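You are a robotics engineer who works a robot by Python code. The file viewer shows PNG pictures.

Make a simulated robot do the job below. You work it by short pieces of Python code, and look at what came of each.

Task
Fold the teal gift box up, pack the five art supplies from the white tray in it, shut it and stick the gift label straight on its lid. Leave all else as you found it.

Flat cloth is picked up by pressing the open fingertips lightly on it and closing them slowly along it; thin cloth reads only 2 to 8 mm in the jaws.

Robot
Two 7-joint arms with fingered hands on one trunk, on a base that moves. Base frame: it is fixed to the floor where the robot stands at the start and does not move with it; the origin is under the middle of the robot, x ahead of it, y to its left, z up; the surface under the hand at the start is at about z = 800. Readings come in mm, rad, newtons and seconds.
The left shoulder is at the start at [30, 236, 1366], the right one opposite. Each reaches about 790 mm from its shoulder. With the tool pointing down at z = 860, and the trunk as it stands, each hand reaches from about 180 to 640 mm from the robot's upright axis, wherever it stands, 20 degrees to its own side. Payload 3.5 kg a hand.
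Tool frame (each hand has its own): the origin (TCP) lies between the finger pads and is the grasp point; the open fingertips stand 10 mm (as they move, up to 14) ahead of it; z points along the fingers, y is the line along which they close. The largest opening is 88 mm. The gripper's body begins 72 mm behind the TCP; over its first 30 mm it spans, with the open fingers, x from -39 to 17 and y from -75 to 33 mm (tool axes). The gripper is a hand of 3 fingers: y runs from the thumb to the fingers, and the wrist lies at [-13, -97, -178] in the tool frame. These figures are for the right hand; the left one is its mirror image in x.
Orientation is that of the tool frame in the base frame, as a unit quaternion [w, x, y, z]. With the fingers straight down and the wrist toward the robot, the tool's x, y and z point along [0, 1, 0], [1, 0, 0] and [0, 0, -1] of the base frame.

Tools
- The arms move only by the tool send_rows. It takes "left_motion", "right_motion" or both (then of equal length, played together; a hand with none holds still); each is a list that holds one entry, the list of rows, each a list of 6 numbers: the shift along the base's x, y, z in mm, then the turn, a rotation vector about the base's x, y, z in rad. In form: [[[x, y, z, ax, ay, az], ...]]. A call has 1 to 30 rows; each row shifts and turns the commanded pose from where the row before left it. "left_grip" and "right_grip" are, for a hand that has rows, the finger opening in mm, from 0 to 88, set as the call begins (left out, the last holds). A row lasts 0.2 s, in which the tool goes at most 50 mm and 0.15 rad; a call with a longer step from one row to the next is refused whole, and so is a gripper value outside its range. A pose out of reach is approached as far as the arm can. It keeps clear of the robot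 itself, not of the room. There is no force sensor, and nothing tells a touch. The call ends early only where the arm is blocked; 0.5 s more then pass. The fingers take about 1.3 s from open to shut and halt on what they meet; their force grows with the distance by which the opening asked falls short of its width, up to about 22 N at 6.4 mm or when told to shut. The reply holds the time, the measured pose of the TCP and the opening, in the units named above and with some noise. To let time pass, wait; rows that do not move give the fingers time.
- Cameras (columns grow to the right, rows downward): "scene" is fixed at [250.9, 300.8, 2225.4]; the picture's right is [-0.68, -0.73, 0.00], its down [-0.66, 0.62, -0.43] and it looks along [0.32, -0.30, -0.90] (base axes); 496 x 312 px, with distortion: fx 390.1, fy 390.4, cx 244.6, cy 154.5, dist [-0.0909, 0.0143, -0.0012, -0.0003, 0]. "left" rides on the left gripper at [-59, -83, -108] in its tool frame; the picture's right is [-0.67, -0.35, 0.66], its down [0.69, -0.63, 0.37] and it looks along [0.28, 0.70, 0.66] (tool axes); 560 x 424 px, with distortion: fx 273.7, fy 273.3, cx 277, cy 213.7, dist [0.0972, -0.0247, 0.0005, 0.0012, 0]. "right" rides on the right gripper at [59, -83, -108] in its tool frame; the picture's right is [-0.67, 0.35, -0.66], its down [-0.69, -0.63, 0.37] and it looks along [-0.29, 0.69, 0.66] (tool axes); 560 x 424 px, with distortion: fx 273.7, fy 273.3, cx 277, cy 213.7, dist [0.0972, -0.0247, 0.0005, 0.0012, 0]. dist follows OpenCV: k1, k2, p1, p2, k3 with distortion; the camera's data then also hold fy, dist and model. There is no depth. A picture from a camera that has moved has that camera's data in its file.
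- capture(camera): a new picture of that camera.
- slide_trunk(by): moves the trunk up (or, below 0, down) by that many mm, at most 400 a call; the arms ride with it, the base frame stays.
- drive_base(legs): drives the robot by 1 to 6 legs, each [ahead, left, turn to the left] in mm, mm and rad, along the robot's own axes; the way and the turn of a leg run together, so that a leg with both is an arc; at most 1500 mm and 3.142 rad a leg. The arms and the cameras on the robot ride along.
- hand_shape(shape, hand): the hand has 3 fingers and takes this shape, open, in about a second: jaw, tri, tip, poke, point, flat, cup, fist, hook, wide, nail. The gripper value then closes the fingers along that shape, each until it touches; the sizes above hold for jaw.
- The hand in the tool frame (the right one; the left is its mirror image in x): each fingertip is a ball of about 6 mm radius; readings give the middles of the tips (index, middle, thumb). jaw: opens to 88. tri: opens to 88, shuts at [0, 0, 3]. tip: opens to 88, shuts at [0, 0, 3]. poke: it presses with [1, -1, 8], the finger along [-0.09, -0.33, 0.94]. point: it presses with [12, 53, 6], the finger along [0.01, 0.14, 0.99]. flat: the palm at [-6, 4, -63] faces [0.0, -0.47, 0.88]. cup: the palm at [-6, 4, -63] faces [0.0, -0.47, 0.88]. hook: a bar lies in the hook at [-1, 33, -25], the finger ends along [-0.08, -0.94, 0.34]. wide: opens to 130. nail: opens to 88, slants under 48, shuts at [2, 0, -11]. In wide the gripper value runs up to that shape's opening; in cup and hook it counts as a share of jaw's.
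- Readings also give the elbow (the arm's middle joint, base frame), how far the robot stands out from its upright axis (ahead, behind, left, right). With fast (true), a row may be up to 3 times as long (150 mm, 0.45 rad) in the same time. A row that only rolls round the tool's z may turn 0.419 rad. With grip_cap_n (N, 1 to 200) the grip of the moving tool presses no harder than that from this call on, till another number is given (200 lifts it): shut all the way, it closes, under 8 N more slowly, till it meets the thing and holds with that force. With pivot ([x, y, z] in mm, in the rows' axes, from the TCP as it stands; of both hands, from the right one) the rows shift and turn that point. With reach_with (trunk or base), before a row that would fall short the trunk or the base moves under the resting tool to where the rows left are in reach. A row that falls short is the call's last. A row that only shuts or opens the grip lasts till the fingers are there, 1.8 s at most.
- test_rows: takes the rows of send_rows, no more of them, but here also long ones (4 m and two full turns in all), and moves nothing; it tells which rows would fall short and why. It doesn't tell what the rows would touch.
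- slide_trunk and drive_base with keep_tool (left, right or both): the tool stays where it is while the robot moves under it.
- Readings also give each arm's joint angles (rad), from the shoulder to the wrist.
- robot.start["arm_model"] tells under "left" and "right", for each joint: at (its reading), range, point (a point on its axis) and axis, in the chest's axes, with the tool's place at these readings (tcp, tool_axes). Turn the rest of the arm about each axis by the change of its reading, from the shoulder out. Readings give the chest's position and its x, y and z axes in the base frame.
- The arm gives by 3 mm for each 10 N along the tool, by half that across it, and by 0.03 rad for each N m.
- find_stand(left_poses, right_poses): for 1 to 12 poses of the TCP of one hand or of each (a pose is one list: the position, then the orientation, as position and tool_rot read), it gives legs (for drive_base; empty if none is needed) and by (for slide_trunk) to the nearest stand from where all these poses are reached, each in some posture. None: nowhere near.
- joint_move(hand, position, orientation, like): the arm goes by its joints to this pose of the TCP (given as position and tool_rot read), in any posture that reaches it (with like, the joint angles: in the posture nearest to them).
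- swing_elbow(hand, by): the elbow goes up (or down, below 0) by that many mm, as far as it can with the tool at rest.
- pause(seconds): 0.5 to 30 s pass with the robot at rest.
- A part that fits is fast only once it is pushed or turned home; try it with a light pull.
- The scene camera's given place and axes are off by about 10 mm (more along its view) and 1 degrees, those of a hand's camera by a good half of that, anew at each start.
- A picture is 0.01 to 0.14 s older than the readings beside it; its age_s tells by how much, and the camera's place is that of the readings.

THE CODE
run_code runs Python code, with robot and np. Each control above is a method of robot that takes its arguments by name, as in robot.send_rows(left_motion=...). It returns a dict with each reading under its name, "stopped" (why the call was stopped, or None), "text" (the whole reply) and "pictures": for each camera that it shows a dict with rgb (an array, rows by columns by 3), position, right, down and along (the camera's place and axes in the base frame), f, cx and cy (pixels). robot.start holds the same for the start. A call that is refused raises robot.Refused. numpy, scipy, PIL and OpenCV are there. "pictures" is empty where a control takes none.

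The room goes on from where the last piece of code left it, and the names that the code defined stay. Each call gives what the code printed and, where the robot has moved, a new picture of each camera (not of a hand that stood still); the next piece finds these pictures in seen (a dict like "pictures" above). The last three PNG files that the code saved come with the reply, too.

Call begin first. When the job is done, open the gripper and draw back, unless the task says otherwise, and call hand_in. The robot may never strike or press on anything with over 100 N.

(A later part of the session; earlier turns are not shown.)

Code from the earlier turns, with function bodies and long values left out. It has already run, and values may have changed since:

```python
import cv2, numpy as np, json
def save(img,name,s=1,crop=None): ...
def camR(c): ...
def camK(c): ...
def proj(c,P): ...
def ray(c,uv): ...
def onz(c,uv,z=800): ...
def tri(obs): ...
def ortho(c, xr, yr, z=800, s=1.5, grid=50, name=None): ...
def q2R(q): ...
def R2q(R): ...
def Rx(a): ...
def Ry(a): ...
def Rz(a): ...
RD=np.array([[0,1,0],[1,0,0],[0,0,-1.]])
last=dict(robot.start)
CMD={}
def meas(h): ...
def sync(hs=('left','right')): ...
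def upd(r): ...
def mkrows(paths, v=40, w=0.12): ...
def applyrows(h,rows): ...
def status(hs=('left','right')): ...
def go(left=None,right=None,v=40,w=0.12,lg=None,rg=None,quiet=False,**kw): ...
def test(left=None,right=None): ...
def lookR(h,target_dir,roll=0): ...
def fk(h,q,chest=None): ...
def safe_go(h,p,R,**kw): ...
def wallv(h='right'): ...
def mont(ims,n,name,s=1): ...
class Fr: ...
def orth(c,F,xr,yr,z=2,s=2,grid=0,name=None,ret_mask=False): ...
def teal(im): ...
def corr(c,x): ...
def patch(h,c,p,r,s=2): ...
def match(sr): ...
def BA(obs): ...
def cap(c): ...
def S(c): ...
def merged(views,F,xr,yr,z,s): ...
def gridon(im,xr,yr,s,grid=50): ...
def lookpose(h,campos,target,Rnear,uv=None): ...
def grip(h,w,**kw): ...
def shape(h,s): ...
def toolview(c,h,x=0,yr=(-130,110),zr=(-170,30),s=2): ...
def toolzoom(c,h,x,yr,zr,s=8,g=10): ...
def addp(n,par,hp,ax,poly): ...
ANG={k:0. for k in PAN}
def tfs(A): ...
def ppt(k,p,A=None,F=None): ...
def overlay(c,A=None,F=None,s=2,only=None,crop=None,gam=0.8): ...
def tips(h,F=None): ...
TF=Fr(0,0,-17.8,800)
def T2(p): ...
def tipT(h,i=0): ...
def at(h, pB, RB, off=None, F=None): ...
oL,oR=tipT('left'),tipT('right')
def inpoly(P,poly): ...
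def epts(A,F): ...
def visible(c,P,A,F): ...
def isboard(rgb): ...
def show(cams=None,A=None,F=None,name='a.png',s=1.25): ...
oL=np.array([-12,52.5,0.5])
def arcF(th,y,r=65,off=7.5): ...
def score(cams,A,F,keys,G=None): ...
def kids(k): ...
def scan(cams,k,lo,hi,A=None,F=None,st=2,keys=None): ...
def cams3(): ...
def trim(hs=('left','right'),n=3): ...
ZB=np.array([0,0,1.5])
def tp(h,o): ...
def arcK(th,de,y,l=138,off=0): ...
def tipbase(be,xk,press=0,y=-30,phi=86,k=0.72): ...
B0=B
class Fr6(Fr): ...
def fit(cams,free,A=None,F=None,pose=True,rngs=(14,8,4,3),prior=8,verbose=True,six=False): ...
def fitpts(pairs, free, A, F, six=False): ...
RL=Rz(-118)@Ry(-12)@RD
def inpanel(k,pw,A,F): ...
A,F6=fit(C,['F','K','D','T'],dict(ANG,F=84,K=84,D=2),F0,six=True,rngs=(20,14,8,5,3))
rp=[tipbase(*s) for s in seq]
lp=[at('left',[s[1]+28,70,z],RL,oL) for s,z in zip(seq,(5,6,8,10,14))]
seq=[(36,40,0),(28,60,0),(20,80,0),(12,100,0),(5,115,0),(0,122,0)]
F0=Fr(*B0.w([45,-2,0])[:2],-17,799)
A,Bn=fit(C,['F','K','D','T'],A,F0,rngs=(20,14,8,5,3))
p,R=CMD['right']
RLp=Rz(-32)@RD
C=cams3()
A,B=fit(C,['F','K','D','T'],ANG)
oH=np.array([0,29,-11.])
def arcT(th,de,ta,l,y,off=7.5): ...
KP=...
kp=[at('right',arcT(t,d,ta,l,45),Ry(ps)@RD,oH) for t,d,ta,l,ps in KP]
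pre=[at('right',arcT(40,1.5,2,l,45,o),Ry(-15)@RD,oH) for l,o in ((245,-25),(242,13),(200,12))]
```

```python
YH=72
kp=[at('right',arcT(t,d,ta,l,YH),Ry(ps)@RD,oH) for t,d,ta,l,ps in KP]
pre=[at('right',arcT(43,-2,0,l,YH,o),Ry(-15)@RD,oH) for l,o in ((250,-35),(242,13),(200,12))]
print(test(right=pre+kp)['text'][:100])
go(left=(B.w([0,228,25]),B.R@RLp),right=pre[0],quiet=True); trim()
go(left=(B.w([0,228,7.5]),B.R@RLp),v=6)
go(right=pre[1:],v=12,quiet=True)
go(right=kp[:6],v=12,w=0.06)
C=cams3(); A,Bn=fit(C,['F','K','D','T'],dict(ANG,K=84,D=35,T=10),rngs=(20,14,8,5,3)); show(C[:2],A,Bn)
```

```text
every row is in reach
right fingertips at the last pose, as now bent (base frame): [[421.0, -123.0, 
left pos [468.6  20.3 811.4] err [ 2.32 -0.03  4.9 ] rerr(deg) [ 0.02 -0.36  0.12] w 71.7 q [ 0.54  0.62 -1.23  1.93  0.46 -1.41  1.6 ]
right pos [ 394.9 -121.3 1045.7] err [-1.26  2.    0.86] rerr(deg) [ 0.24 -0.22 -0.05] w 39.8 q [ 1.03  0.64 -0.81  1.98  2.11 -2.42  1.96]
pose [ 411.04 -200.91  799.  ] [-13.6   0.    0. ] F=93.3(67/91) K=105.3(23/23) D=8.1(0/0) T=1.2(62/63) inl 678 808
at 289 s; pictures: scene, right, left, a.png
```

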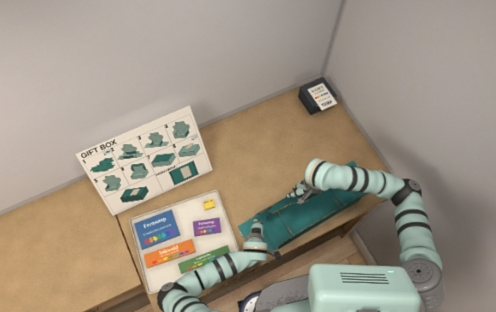

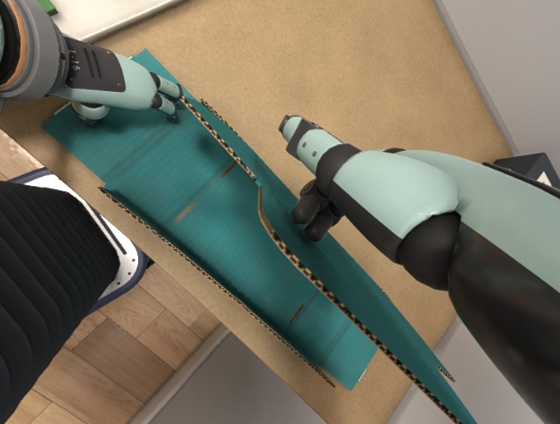

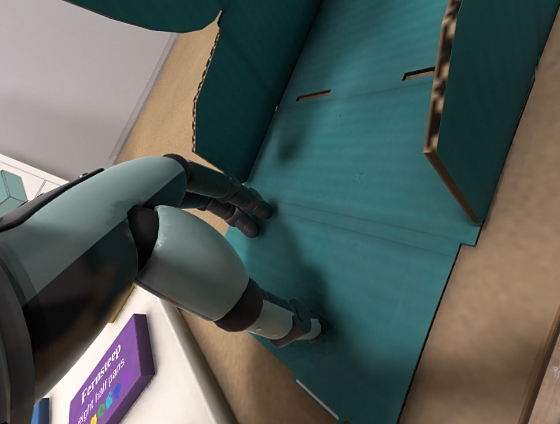

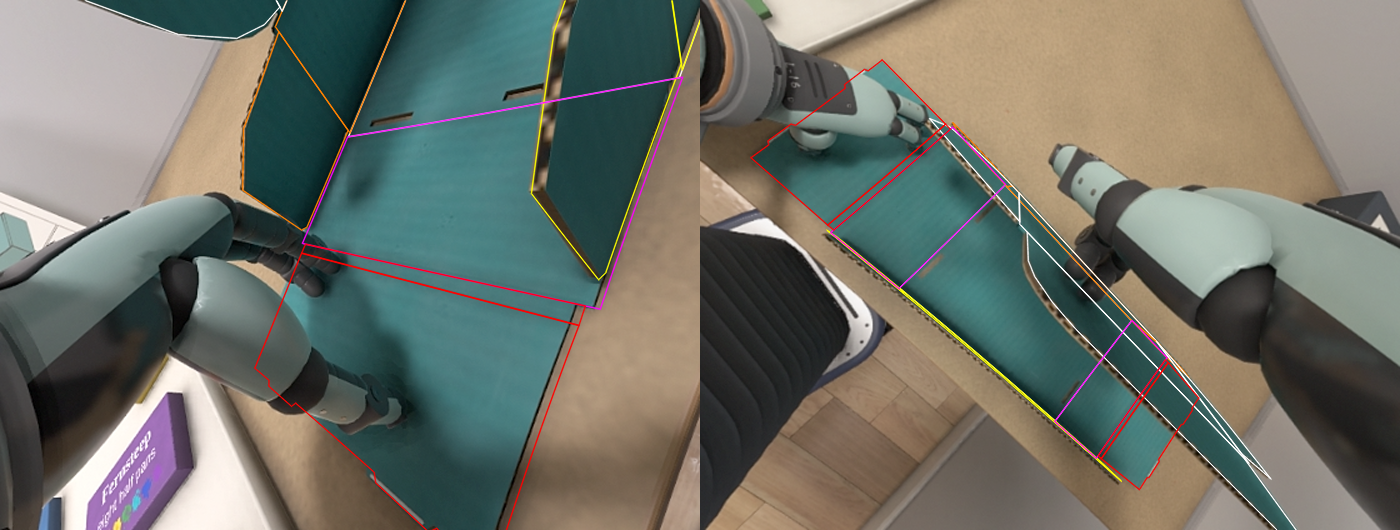

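```python
B=Bn
KP2=[(112,8,1,168,32),(120,7,0,142,30),(128,6,0,118,26),(134,5,0,100,23)]
kp=[at('right',arcT(t,d,ta,l,YH),Ry(ps)@RD,oH) for t,d,ta,l,ps in KP2]
go(right=kp,v=10,w=0.06)
C=cams3(); A,B=fit(C,['F','K','D','T'],dict(ANG,K=134,D=5,T=0),rngs=(14,8,5,3)); show(C[:2],A,B)
```

```text
right pos [ 351.6 -111.5  928.2] err [-1.14  1.29  0.77] rerr(deg) [ 0.2 -0.2  0. ] w 40.3 q [ 0.53  0.53 -0.76  2.15  1.45 -2.31  1.69]
pose [ 410.49 -201.37  799.  ] [-13.6   0.    0. ] F=91.5(17/19) K=133.2(39/41) D=8.9(5/13) T=1.0(32/32) inl 592 689
at 292 s; pictures: scene, right, a.png
```

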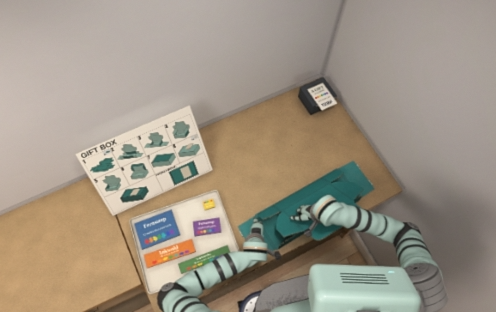

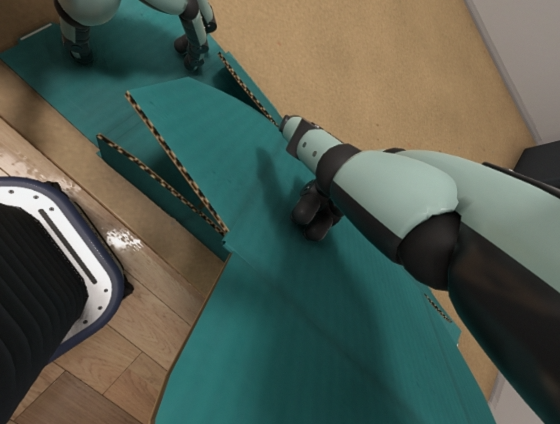

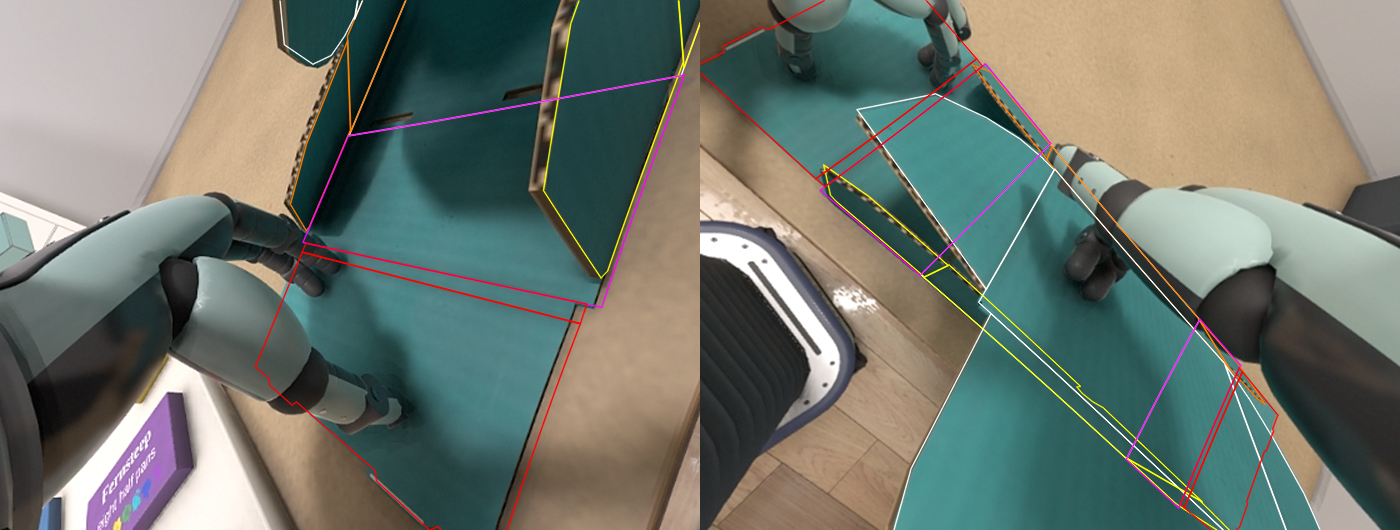

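```python
KP3=[(126,6,0,125,27),(118,5,0,155,30),(108,3,0,180,30),(98,1,0,198,28),(88,0,0,205,22),(80,0,0,208,18)]
kp=[at('right',arcT(t,d,ta,l,YH),Ry(ps)@RD,oH) for t,d,ta,l,ps in KP3]
go(right=kp,v=14,w=0.06)
C=cams3(); A=scan(C,'K',70,105,dict(ANG,D=0,T=0)); A,B=fit(C,['F','K','D','T'],A,rngs=(14,8,5,3)); show(C[:2],A,B)
```

```text
right pos [ 526.8 -153.8 1077.8] err [-0.2   1.65  0.71] rerr(deg) [ 0.05 -0.24  0.09] w 39.5 q [ 1.09  0.38 -0.6   1.58  1.66 -2.33  1.54]
scan K [(94.0, np.float64(12.7)), (92.0, np.float64(8.4)), (96.0, np.float64(6.1)), (104.0, np.float64(4.8))]
pose [ 414.07 -201.73  799.  ] [-12.8   0.    0. ] F=90.5(58/64) K=95.5(64/68) D=-1.1(17/19) T=-1.1(46/50) inl 653 754
at 297 s; pictures: scene, right, a.png
```

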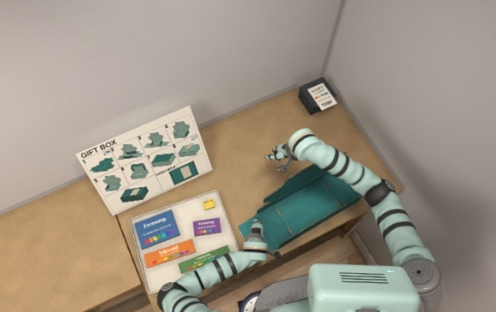

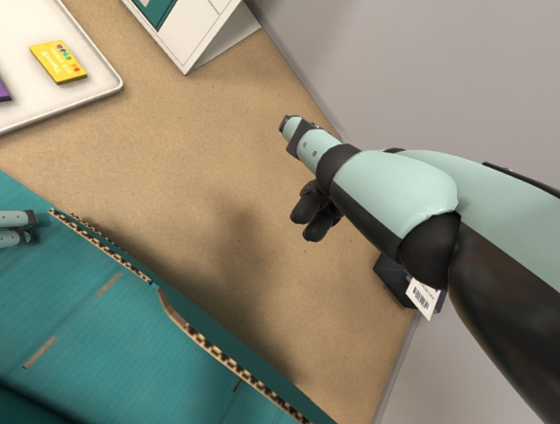

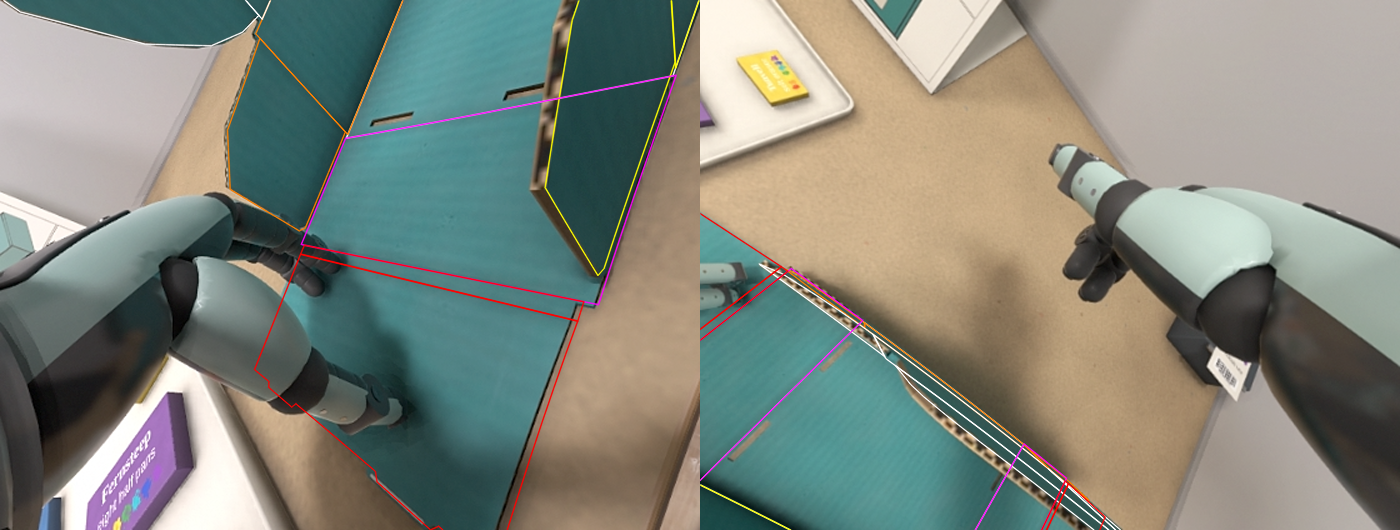

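```python
ANG.update(K=95,D=-1,T=-1,F=89)
p,R=CMD['right']; go(right=(p+[0,0,55],R),v=20,quiet=True)
oK=np.array([0,55,-32.])
R0=Ry(0)@RD
go(right=at('right',[0,40,350],R0,oK),quiet=True)
def kpush(th,l=185,off=-8.5): return at('right',arcT(th,-2,0,l,40,off),Ry(min(0,(th-95)*0.5))@RD,oK)
go(right=kpush(102),quiet=True)
C=cams3(); A,B=fit(C,['F','K','D','T'],ANG,rngs=(8,5,3))
go(right=[kpush(t) for t in (95,88,80,72,65)],v=14,quiet=True)
C=cams3(); A=scan(C,'K',50,90,dict(ANG,D=-2,T=0)); A,B=fit(C,['F','K','D','T'],A,rngs=(8,5,3))
go(right=[kpush(t) for t in (72,80,88,95,103)],v=14,quiet=True)
C=cams3(); A=scan(C,'K',70,105,dict(ANG,D=-1,T=0)); A,B=fit(C,['F','K','D','T'],A,rngs=(8,5,3)); show(C[:2],A,B)
```

```text
pose [ 411.48 -201.36  799.  ] [-13.5   0.    0. ] F=90.3(60/65) K=93.9(65/66) D=-0.3(48/48) T=8.5(66/75) inl 848 933
scan K [(64.0, np.float64(14.2)), (66.0, np.float64(11.8)), (62.0, np.float64(10.0)), (68.0, np.float64(5.9))]
pose [ 412.38 -201.43  799.  ] [-13.5   0.    0. ] F=84.4(30/45) K=66.0(26/33) D=-4.5(26/26) T=1.6(85/88) inl 573 657
scan K [(74.0, np.float64(20.3)), (76.0, np.float64(17.9)), (72.0, np.float64(14.9)), (78.0, np.float64(11.0))]
pose [ 411.81 -200.38  799.  ] [-13.6   0.    0. ] F=90.2(65/72) K=75.9(68/68) D=-4.1(44/44) T=0.4(94/94) inl 950 1015
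at 307 s; pictures: scene, right, a.png
```

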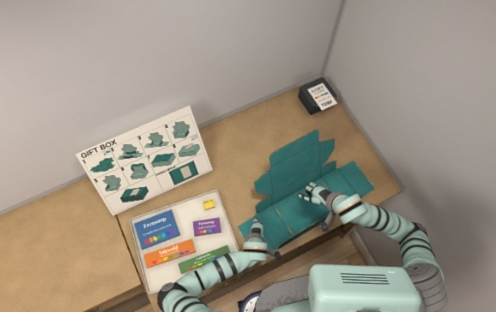

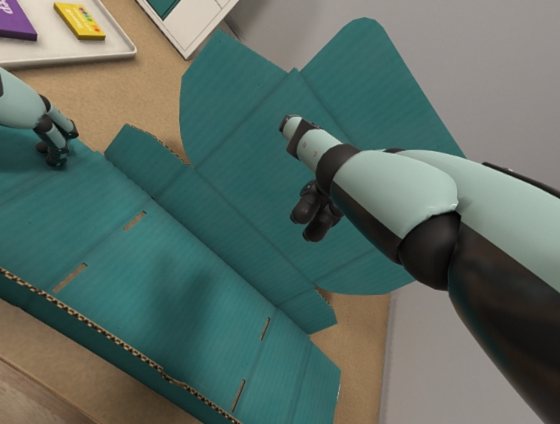

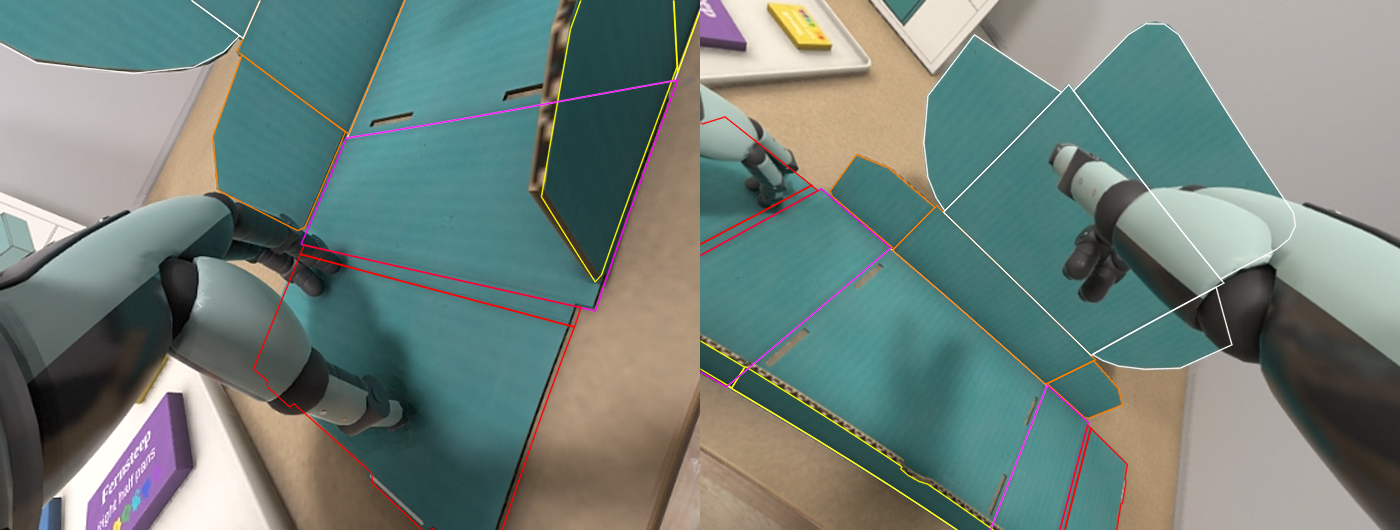

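```python
ANG.update(K=76,D=-4,T=0,F=90)
go(left=(B.w([0,228,60]),B.R@RLp),v=15,quiet=True)
go(left=(B.w([-20,230,150]),B.R@Rz(-50)@RD),right=(B.w([-20,-50,170]),B.R@Rz(45)@RD),quiet=True)
r=upd(robot.drive_base(legs=[[-39,-8,0]],keep_tool='both')); print(r['stopped'],TF.l([*last['robot x, y, heading'][:2],0])); trim()
grip('right',88); shape('right','jaw'); grip('right',88); grip('right',70)
grip('left',88); shape('left','point')
C=cams3(); A,B=fit(C,['F','K','D','T'],ANG); ANG.update(A)
RRp=Rz(55)@RD
def earpt(k,al,r=52,z=30,off=7.5,A=None):
    A=dict(A or ANG); A[k]=al; g=1 if k[1]=='L' else -1; sx=-1 if k[0]=='F' else 1
    return B.l(ppt(k,[sx*(76.8+z),g*(113.3+r),-off],A))
def earpath(k,als,yaws,pit=-3,r=52,z=28,A=None):
    h='left' if k[1]=='L' else 'right'; o=oL if h=='left' else oR
    return [at(h,earpt(k,a,r,z,A=A),Rz(y)@Ry(pit)@RD,o) for a,y in zip(als,yaws)]
oR=np.array([11.3,52,0.5])
als=[-12,0,15,30,45,60,75,90,105,118,128]
fp=earpath('FL',als,np.linspace(-40,-95,len(als)))
print(test(left=fp)['text'][:300]); print(test(right=(B.w([-5,-55,8]),B.R@RRp))['text'][:100])
print([earpt('FL',a) for a in (0,90,128)])
```

```text
None [  31.3   164.86 -800.  ]
right w 39.4 [[6.1, 27.4, -13.7], [-8.9, 30.1, -9.0], [40.5, 41.6, -34.6]]
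right jaw None 83.6 [[5.0, 48.9, 1.9], [-9.5, 49.1, 3.4], [6.0, -45.2, 2.3]]
right w 81.8 [[5.0, 48.9, 1.9], [-8.7, 50.1, 3.6], [1.0, -50.7, 1.6]]
right w 67.6 [[5.2, 38.9, 4.3], [-8.6, 40.2, 3.1], [0.3, -36.9, 3.3]]
left w 82.3 [[-4.8, 49.0, 2.1], [9.2, 49.1, 3.3], [0.6, -50.0, 1.1]]
left point None 0.0 [[-10.9, 50.9, 1.8], [7.7, -7.4, -44.0], [-15.8, 28.2, -21.3]]
pose [ 411.34 -200.72  799.  ] [-13.6   0.    0. ] F=90.4(97/127) K=75.7(64/80) D=-4.4(57/57) T=1.6(102/113) inl 1005 1232
every row is in reach
left fingertips at the last pose, as now bent (base frame): [[401.0, -107.0, 828.0], [439.0, -56.0, 870.0], [404.0, -83.0, 850.0]]
every row is in reach
right fingertips at the last pose, as now bent (base frame): [[420.0, -222.0, 
[array([-84.1 , 165.3 ,  31.55]), array([-24.6 , 120.8 ,  31.16]), array([-31.01,  87.2 ,  31.2 ])]
at 322 s; pictures: scene, right, left
```

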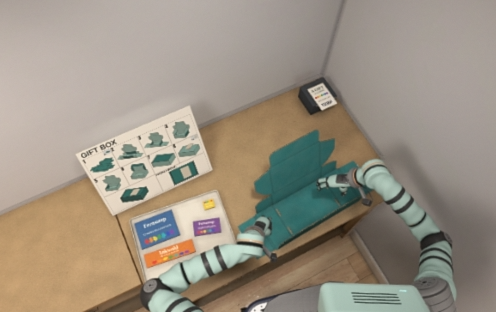

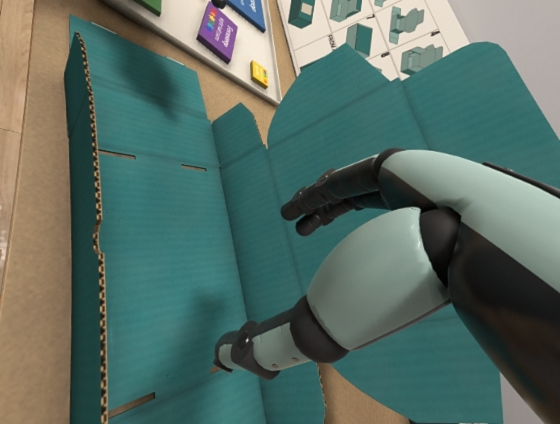

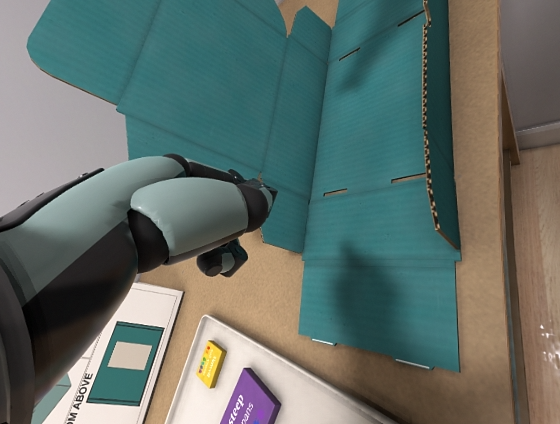

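```python
go(right=(B.w([-5,-55,25]),B.R@RRp),left=(fp[0][0]+[0,0,80],fp[0][1]),quiet=True); trim()
go(right=(B.w([-5,-55,7.5]),B.R@RRp),v=6)
go(left=fp[0],v=20,quiet=True)
go(left=fp[1:8],v=8,w=0.06); print(tips('left')[0],earpt('FL',90,z=28))
C=cams3(); A=scan(C,'FL',50,110,keys=['FL']); A,B=fit(C,['F','FL','K'],A,rngs=(8,5,3)); show(C[:2],A,B)
```

```text
right pos [ 392.9 -251.2  811.8] err [-0.64  1.8   5.3 ] rerr(deg) [ 0.43 -0.44  0.2 ] w 68.9 q [ 0.44  0.49 -0.36  1.31  1.55 -1.39 -0.67]
left pos [428.8 -25.2 827.6] err [-0.97  0.34  1.69] rerr(deg) [ 0.13 -0.07 -0.41] w 0.0 q [ 1.11  0.68 -1.72  1.72  0.66 -0.5   0.91]
[-25.32 119.86  31.37] [-24.62 120.8   29.16]
scan FL [(92.0, np.float64(2.0)), (90.0, np.float64(1.9)), (94.0, np.float64(1.9)), (88.0, np.float64(1.6))]
pose [ 412.1  -201.41  799.  ] [-13.6   0.    0. ] F=89.7(103/128) FL=91.6(56/62) K=76.0(52/60) inl 841 949
at 330 s; pictures: scene, right, left, a.png
```

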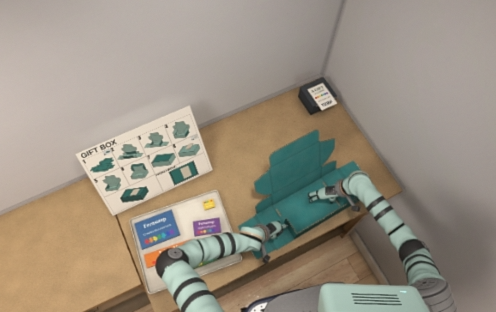

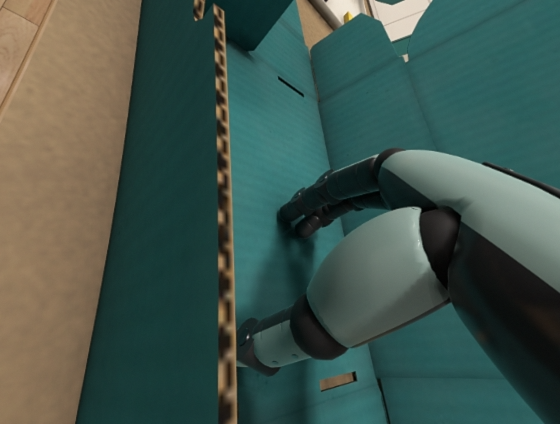

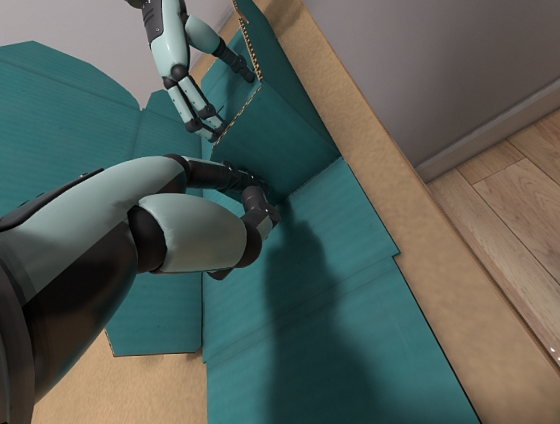

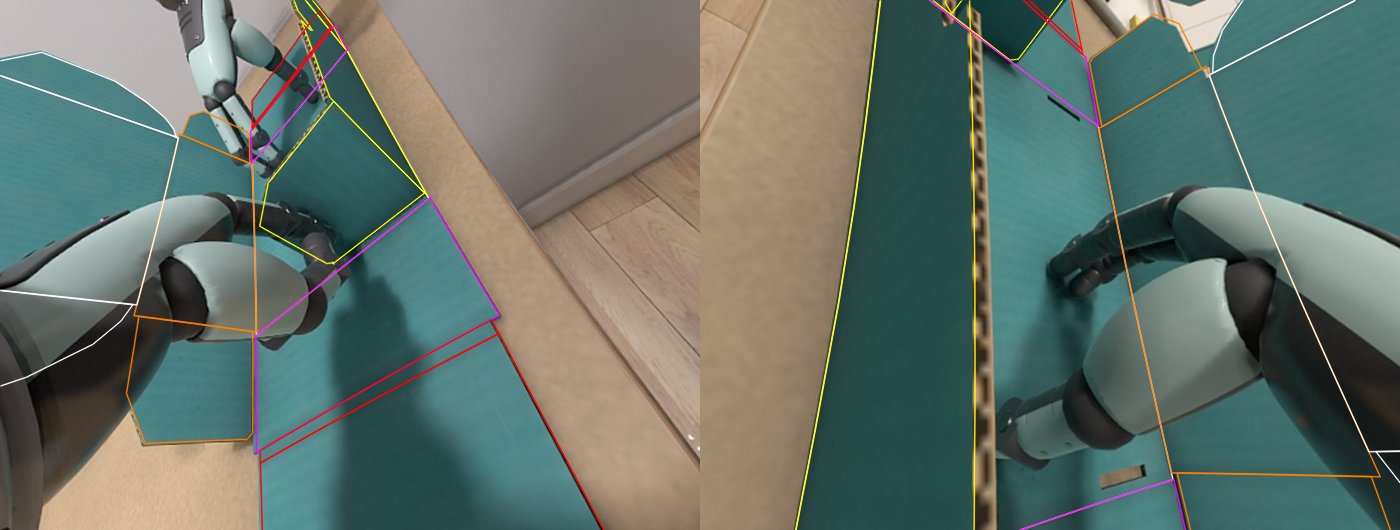

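```python
fp2=earpath('FL',[100,110,118,123],[-83,-88,-92,-95])
go(left=fp2,v=8,w=0.06,quiet=True)
C=cams3(); A=scan(C,'FL',100,140,keys=['FL']); A,B=fit(C,['F','FL','K'],A,rngs=(8,5,3))
go(left=earpath('FL',[110,95,80,65,50],[-90,-85,-80,-75,-70]),v=12,w=0.08,quiet=True)
p,R=CMD['left']; go(left=(p+B.R@np.array([0,35,90]),R),v=25,quiet=True)
C=cams3(); A=scan(C,'FL',50,110,keys=['FL']); A,B=fit(C,['F','FL','K'],A,rngs=(8,5,3)); show(C[:2],A,B)
```

```text
scan FL [(130.0, np.float64(2.2)), (120.0, np.float64(2.2)), (122.0, np.float64(2.2)), (132.0, np.float64(2.0))]
pose [ 411.85 -201.38  799.  ] [-13.5   0.    0. ] F=90.4(94/106) FL=131.5(53/61) K=75.7(56/57) inl 810 884
scan FL [(82.0, np.float64(2.7)), (80.0, np.float64(2.6)), (84.0, np.float64(2.5)), (78.0, np.float64(2.5))]
pose [ 411.93 -201.59  799.  ] [-13.5   0.    0. ] F=87.5(121/140) FL=81.2(55/67) K=75.9(59/63) inl 960 1072
at 336 s; pictures: scene, left, a.png
```

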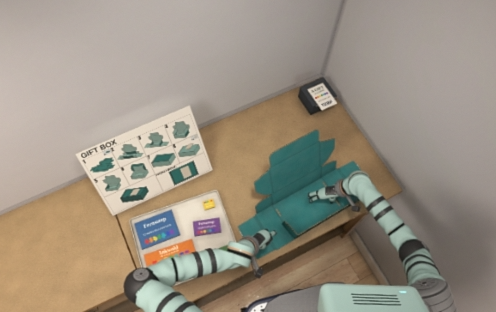

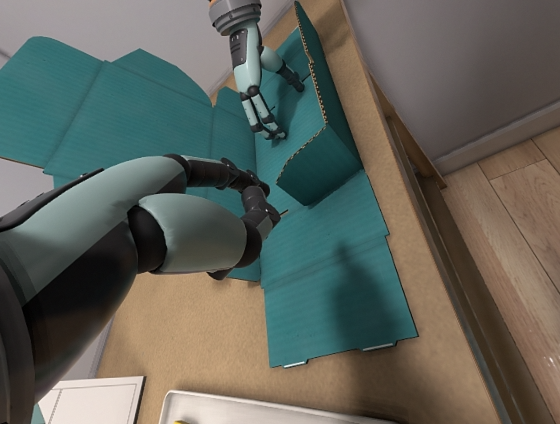

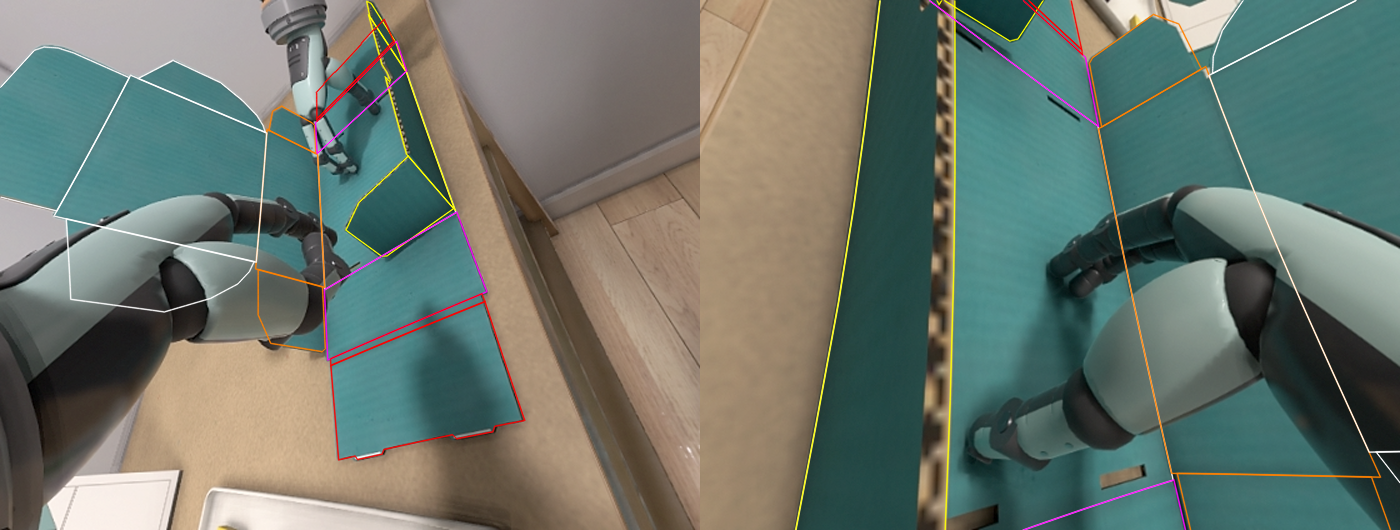

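```python
ANG.update(F=88,FL=81)
fp2=earpath('FL',[65,80,95,110,122,130,115,95,75,60],[-72,-76,-82,-88,-94,-97,-90,-84,-76,-72])
go(left=fp2[0],v=25,quiet=True); go(left=fp2[1:],v=10,w=0.08,quiet=True)
p,R=CMD['left']; go(left=(p+B.R@np.array([20,70,30]),R),v=25,quiet=True)
A84=dict(ANG,K=84)
als=[-22,0,15,30,45,60,75,90,105,118,129]
kp=earpath('KL',als,[-103,-103,-100,-96,-90,-84,-78,-73,-69,-66,-64],pit=-8,A=A84)
pre=[(kp[0][0]+B.R@np.array(d),kp[0][1]) for d in ([-40,65,10],[0,60,5])]
print(test(left=pre+kp)['text'][:200])
go(left=pre+kp[:1],v=20,quiet=True); trim(('left',))
go(left=kp[1:8],v=8,w=0.06); print(tips('left')[0])
C=cams3(); A=scan(C,'K',70,100,keys=['K','D','T','WR','KR']); A=scan(C,'KL',50,110,A,keys=['KL']); A,B=fit(C,['F','FL','K','KL','D'],A,rngs=(8,5,3)); show(C[:2],A,B)
```

```text
every row is in reach
left fingertips at the last pose, as now bent (base frame): [[466.0, -126.0, 834.0], [472.0, -59.0, 873.0], [457.0, -97.0, 852.0]]
left pos [475.9 -38.3 826.7] err [-0.38 -0.29 -0.27] rerr(deg) [-0.15  0.14  0.21] w 0.0 q [ 1.14  0.68 -1.76  1.61  0.39 -0.35  1.18]
[ 28.47 119.01  35.1 ]
scan K [(90.0, np.float64(7.0)), (92.0, np.float64(3.2)), (88.0, np.float64(3.2)), (86.0, np.float64(1.5))]
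scan KL [(92.0, np.float64(3.2)), (94.0, np.float64(3.1)), (90.0, np.float64(2.9)), (96.0, np.float64(2.9))]
pose [ 412.06 -201.04  799.  ] [-13.6   0.    0. ] F=86.2(80/87) FL=84.7(59/65) K=88.1(52/53) KL=92.9(55/70) D=-1.1(24/26) inl 730 818
at 350 s; pictures: scene, left, a.png
```

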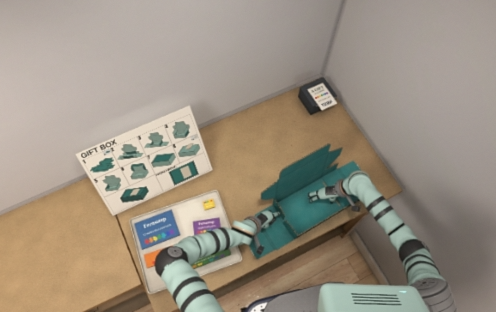

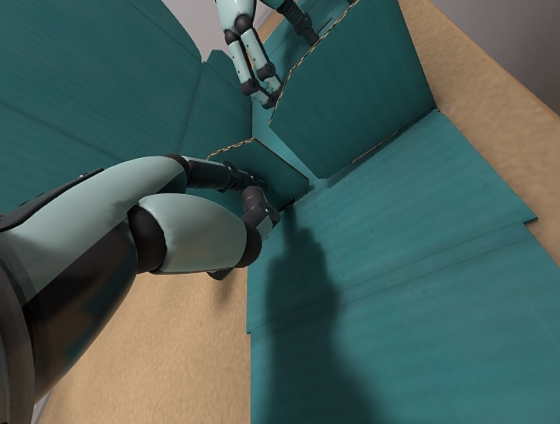

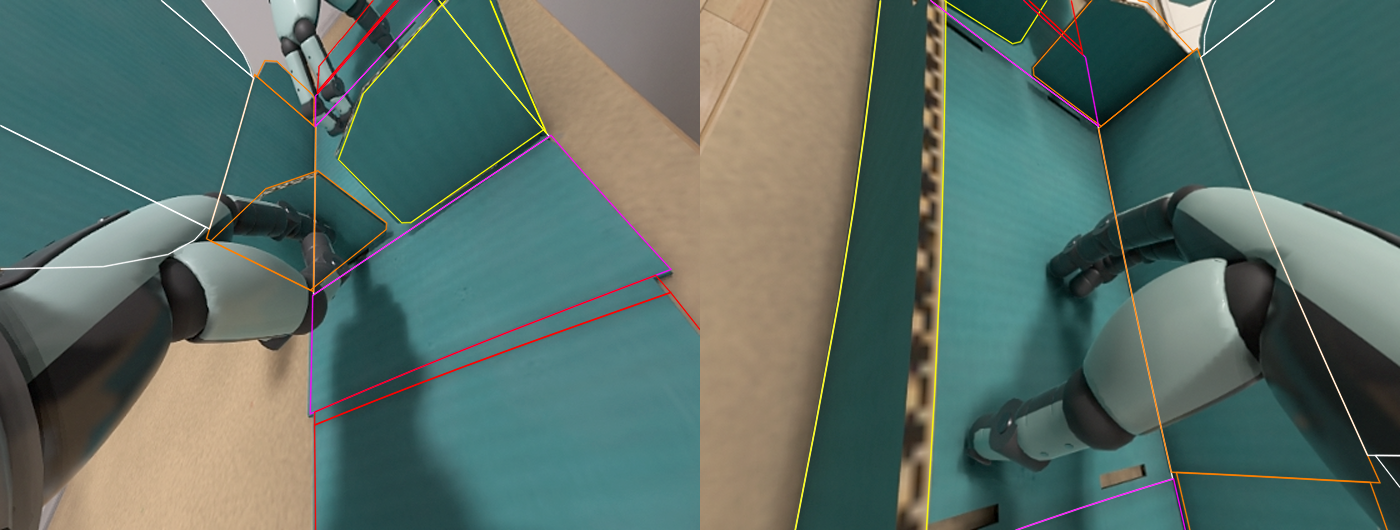

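```python
ANG.update(F=86,FL=85,K=87,D=-1)
kp=earpath('KL',[100,112,122,130,115,95,75,62],[-74,-74,-74,-74,-75,-77,-80,-82],pit=-8)
go(left=kp,v=9,w=0.08,quiet=True)
p,R=CMD['left']; go(left=(p+B.R@np.array([-20,50,75]),R),v=25,quiet=True)
C=cams3(); A=scan(C,'K',70,100,keys=['K','D','T','WR','KR']); A=scan(C,'KL',50,110,A,keys=['KL']); A,B=fit(C,['F','FL','K','KL','D'],A,rngs=(8,5,3)); show(C[:2],A,B); print(TF.l(B.o))
```

```text
scan K [(84.0, np.float64(11.1)), (86.0, np.float64(6.5)), (82.0, np.float64(2.4)), (88.0, np.float64(1.6))]
scan KL [(82.0, np.float64(2.7)), (84.0, np.float64(2.6)), (86.0, np.float64(2.5)), (80.0, np.float64(2.3))]
pose [ 412.07 -201.29  799.  ] [-13.5   0.    0. ] F=87.3(107/113) FL=84.4(56/67) K=86.1(52/56) KL=81.5(52/75) D=-3.9(21/21) inl 874 1007
[453.87 -65.69  -1.  ]
at 355 s; pictures: scene, left, a.png
```

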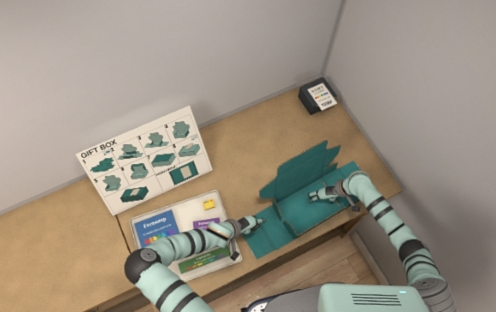

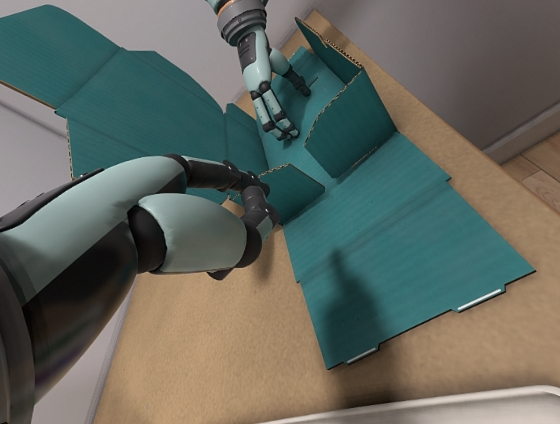

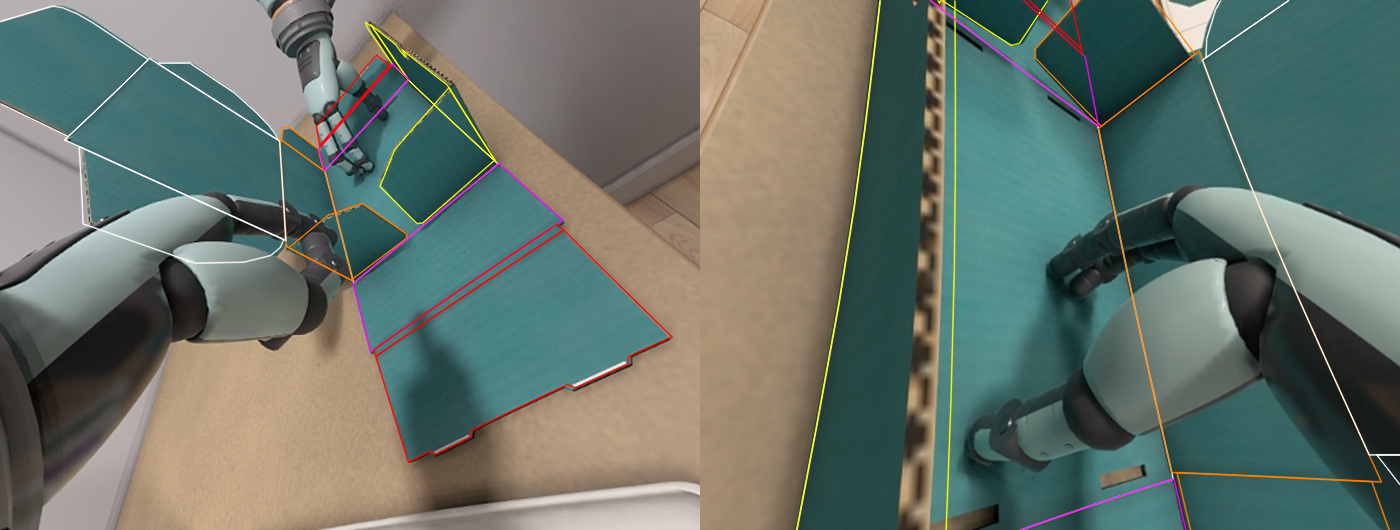

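```python
ANG.update(F=87,FL=84,K=86,KL=82,D=-3)
def pinch_front(y=-25,z=30,yaw=0):
    go(right=(B.w([-79,y,115]),B.R@Rz(yaw)@Ry(3)@RD),quiet=True); grip('right',36); trim(('right',))
    go(right=(B.w([-78,y,z]),B.R@Rz(yaw)@Ry(3)@RD),v=20,quiet=True); grip('right',0,grip_cap_n=6)
def move_box(B2,v=8):
    p,R=CMD['right']; go(right=(B2.w(B.l(p)),B2.R@B.R.T@R),v=v,w=0.03)
def unpinch():
    grip('right',36,grip_cap_n=200); p,R=CMD['right']; go(right=(p+[0,0,90],R),v=25,quiet=True)
go(right=(B.w([-15,-55,120]),B.R@RRp),left=(B.w([-20,260,140]),B.R@Rz(-85)@RD),v=25,quiet=True)
pinch_front()
c0=TF.l(B.o); B2=Fr(*TF.w([399,c0[1]-3,0])[:2],B.a,799)
move_box(B2); unpinch(); B=B2
grip('right',70)
shape('left','nail'); grip('left',88); grip('left',44)
go(right=(B.w([-10,0,120]),B.R@RRp),quiet=True)
C=cams3(); A,B=fit(C,['F','FL','K','KL','D'],ANG); show(C[:2],A,B); print(TF.l(B.o),TF.l(B.w([-71,272,0])))
```

```text
right w 35.6 [[4.5, 24.7, 3.4], [-9.1, 24.1, 3.1], [-0.6, -24.9, 3.2]]
right w 0.2 [[5.1, 5.7, 3.3], [-9.1, 7.4, 2.6], [0.2, -6.6, 3.4]]
right pos [ 275.6 -192.9  828.9] err [-1.62  0.6  -0.1 ] rerr(deg) [-0.11  0.03 -0.16] w 0.4 q [-0.07  0.56 -0.45  2.1   0.63 -1.37  0.75]
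right w 34.3 [[5.5, 23.5, 3.1], [-9.5, 23.8, 2.6], [-0.8, -24.8, 3.3]]
right w 70.4 [[5.3, 40.6, 4.0], [-9.1, 41.1, 3.5], [-0.6, -42.1, 2.3]]
left nail None 78.1 [[-0.8, 48.7, 1.3], [8.0, -2.3, -40.3], [-0.9, -45.0, 2.5]]
left w 76.1 [[-0.8, 48.7, 1.3], [8.3, -2.0, -38.5], [0.4, -50.6, 0.6]]
left w 44.2 [[-0.7, 27.2, -10.2], [6.0, -2.7, -39.2], [-0.7, -29.3, -11.3]]
pose [ 358.22 -190.38  799.  ] [-15.1   0.    0. ] F=86.8(103/133) FL=86.6(69/89) K=86.4(61/63) KL=81.9(61/90) D=-3.3(35/35) inl 1010 1181
[399.27 -71.76  -1.  ] [315.69 196.64  -1.  ]
at 374 s; pictures: scene, right, left, a.png
```

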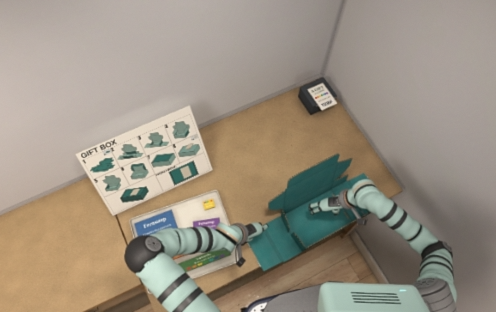

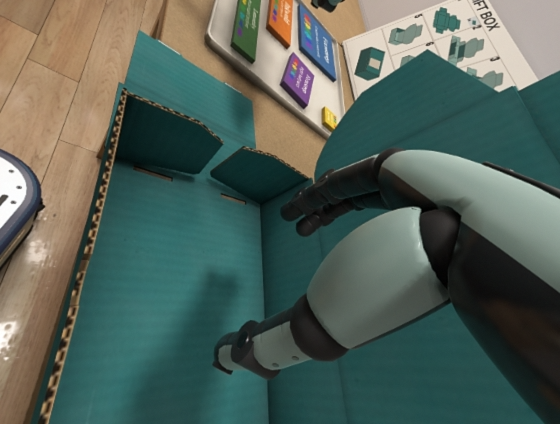

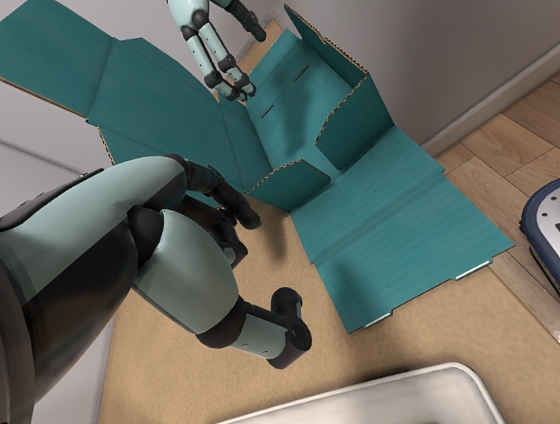

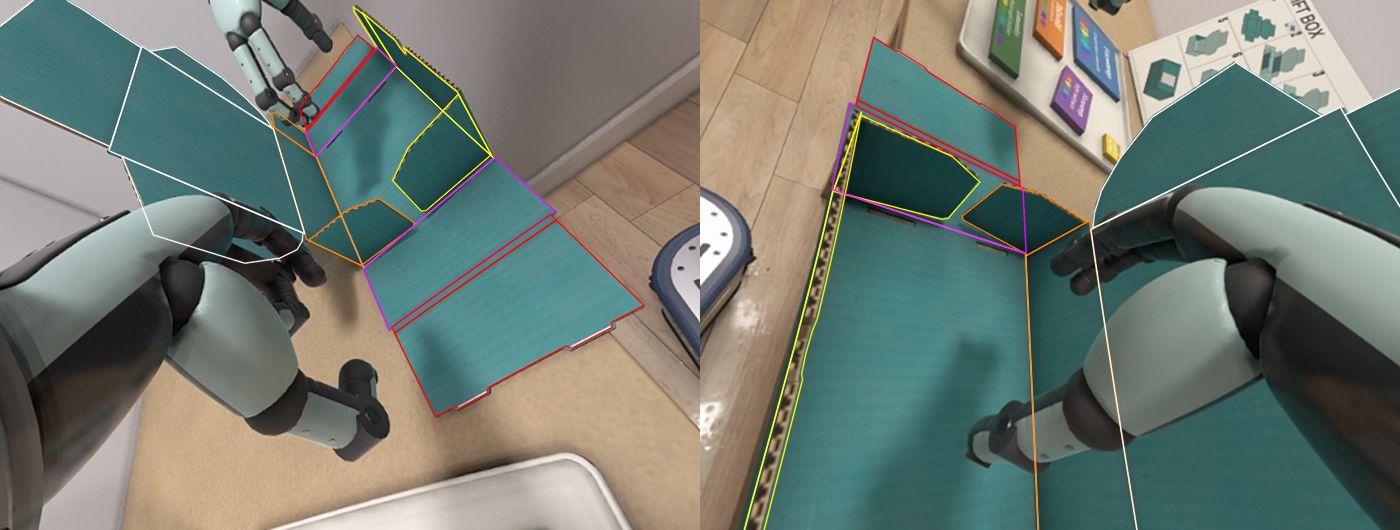

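```python
ANG.update(A)
oTl=np.array([-0.5,-29,-11.3]); RLs=Rz(-95)@Ry(-25)@RD
def sidept(sd,o,s,i,r,x=0,off=7.5):
    # point on the outer face of the inner panel, r from its hinge
    g=1 if sd=='L' else -1
    return B.l(ppt('I'+sd,[x,g*(198.5+r),-off],dict(ANG,**{'O'+sd:o,'S'+sd:s,'I'+sd:i})))
pre=[at('left',p,RLs,oTl) for p in ([-64,292,70],[-64,290,-9],[-64,261,-9],[-64,261,12])]
arc=[at('left',sidept('L',o,3,2,62,x),RLs,oTl) for o,x in ((9,-45),(13,-20),(20,-15),(28,-15),(36,-15),(44,-15))]
print(test(left=pre+arc)['text'][:200])
go(right=(B.w([0,-5,25]),B.R@RRp),left=pre[0],quiet=True); trim()
go(right=(B.w([0,-5,7]),B.R@RRp),v=6)
go(left=pre[1],v=15); go(left=pre[2:],v=5,quiet=True); go(left=arc,v=8)
C=cams3(); A,B=fit(C,['F','FL','K','KL','OL','SL','IL'],dict(ANG,OL=44,SL=3,IL=2)); show(C[:2],A,B)
```

```text
every row is in reach
left fingertips at the last pose, as now bent (base frame): [[384.0, -22.0, 922.0], [406.0, 13.0, 936.0], [401.0, 27.0, 899.0]]
right pos [ 357.3 -195.6  812.8] err [ 0.38 -0.39  6.8 ] rerr(deg) [ 0.47 -0.35  0.08] w 70.1 q [ 0.3   0.55 -0.47  1.6   1.43 -1.29 -0.46]
left pos [360.9  75.8 792.4] err [-1.02 -1.14  0.39] rerr(deg) [-0.48 -0.02 -0.03] w 44.5 q [ 0.61  0.91 -1.52  1.76 -0.11  0.2   0.66]
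left pos [389.9  -2.1 901.6] err [-1.43 -0.07 -0.32] rerr(deg) [-0.34 -0.02  0.1 ] w 43.9 q [ 1.02  0.92 -1.64  1.93  0.09  0.02  0.92]
pose [ 356.01 -190.74  799.  ] [-15.4   0.    0. ] F=87.9(78/99) FL=86.2(43/59) K=86.1(47/52) KL=82.3(50/65) OL=39.2(64/75) SL=15.1(26/26) IL=-1.2(62/71) inl 703 825
at 385 s; pictures: scene, right, left, a.png
```

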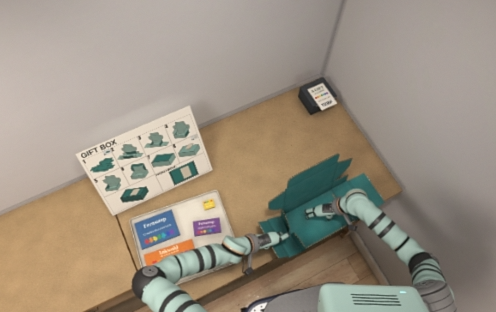

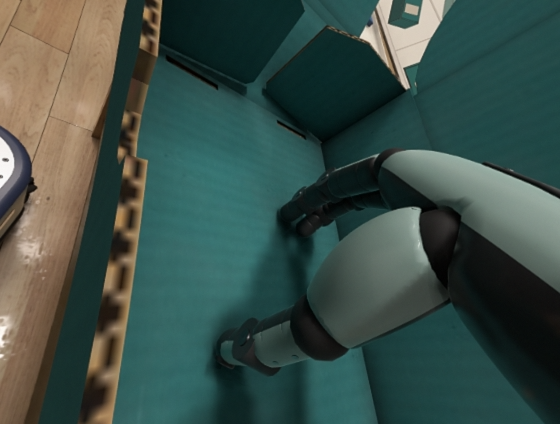

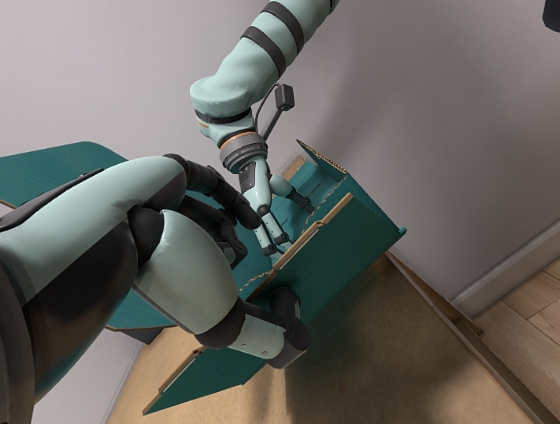

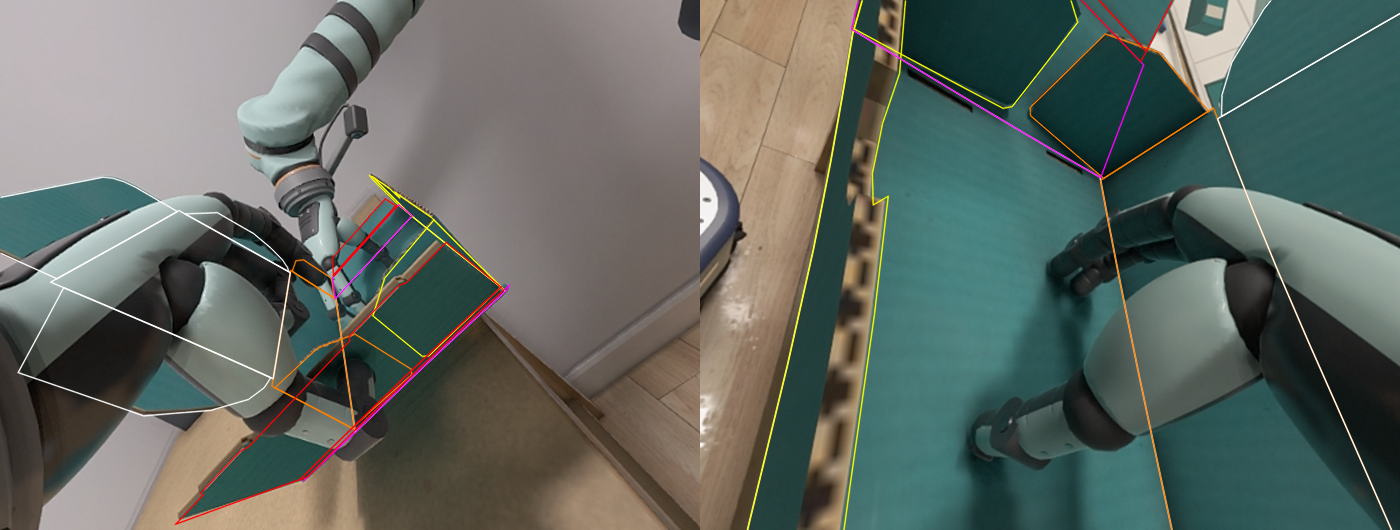

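```python
arc=[at('left',sidept('L',o,7,6,62,-12),RLs,oTl) for o in (47,55,63,71,79,86)]
go(left=arc,v=8)
C=cams3(); A,B=fit(C,['F','FL','K','KL','OL','SL','IL'],dict(ANG,OL=85,SL=8,IL=7)); show(C[:2],A,B)
```

```text
left pos [ 364.5 -103.3  947.9] err [-1.14 -0.9   0.67] rerr(deg) [-0.34 -0.02  0.39] w 43.9 q [ 1.25  0.67 -1.66  1.84  0.27 -0.14  1.05]
pose [ 356.43 -189.57  799.  ] [-15.4   0.    0. ] F=89.1(91/92) FL=89.6(19/21) K=84.5(36/38) KL=90.4(31/34) OL=86.0(37/49) SL=53.0(20/21) IL=-37.6(57/72) inl 542 602
at 389 s; pictures: scene, left, a.png
```

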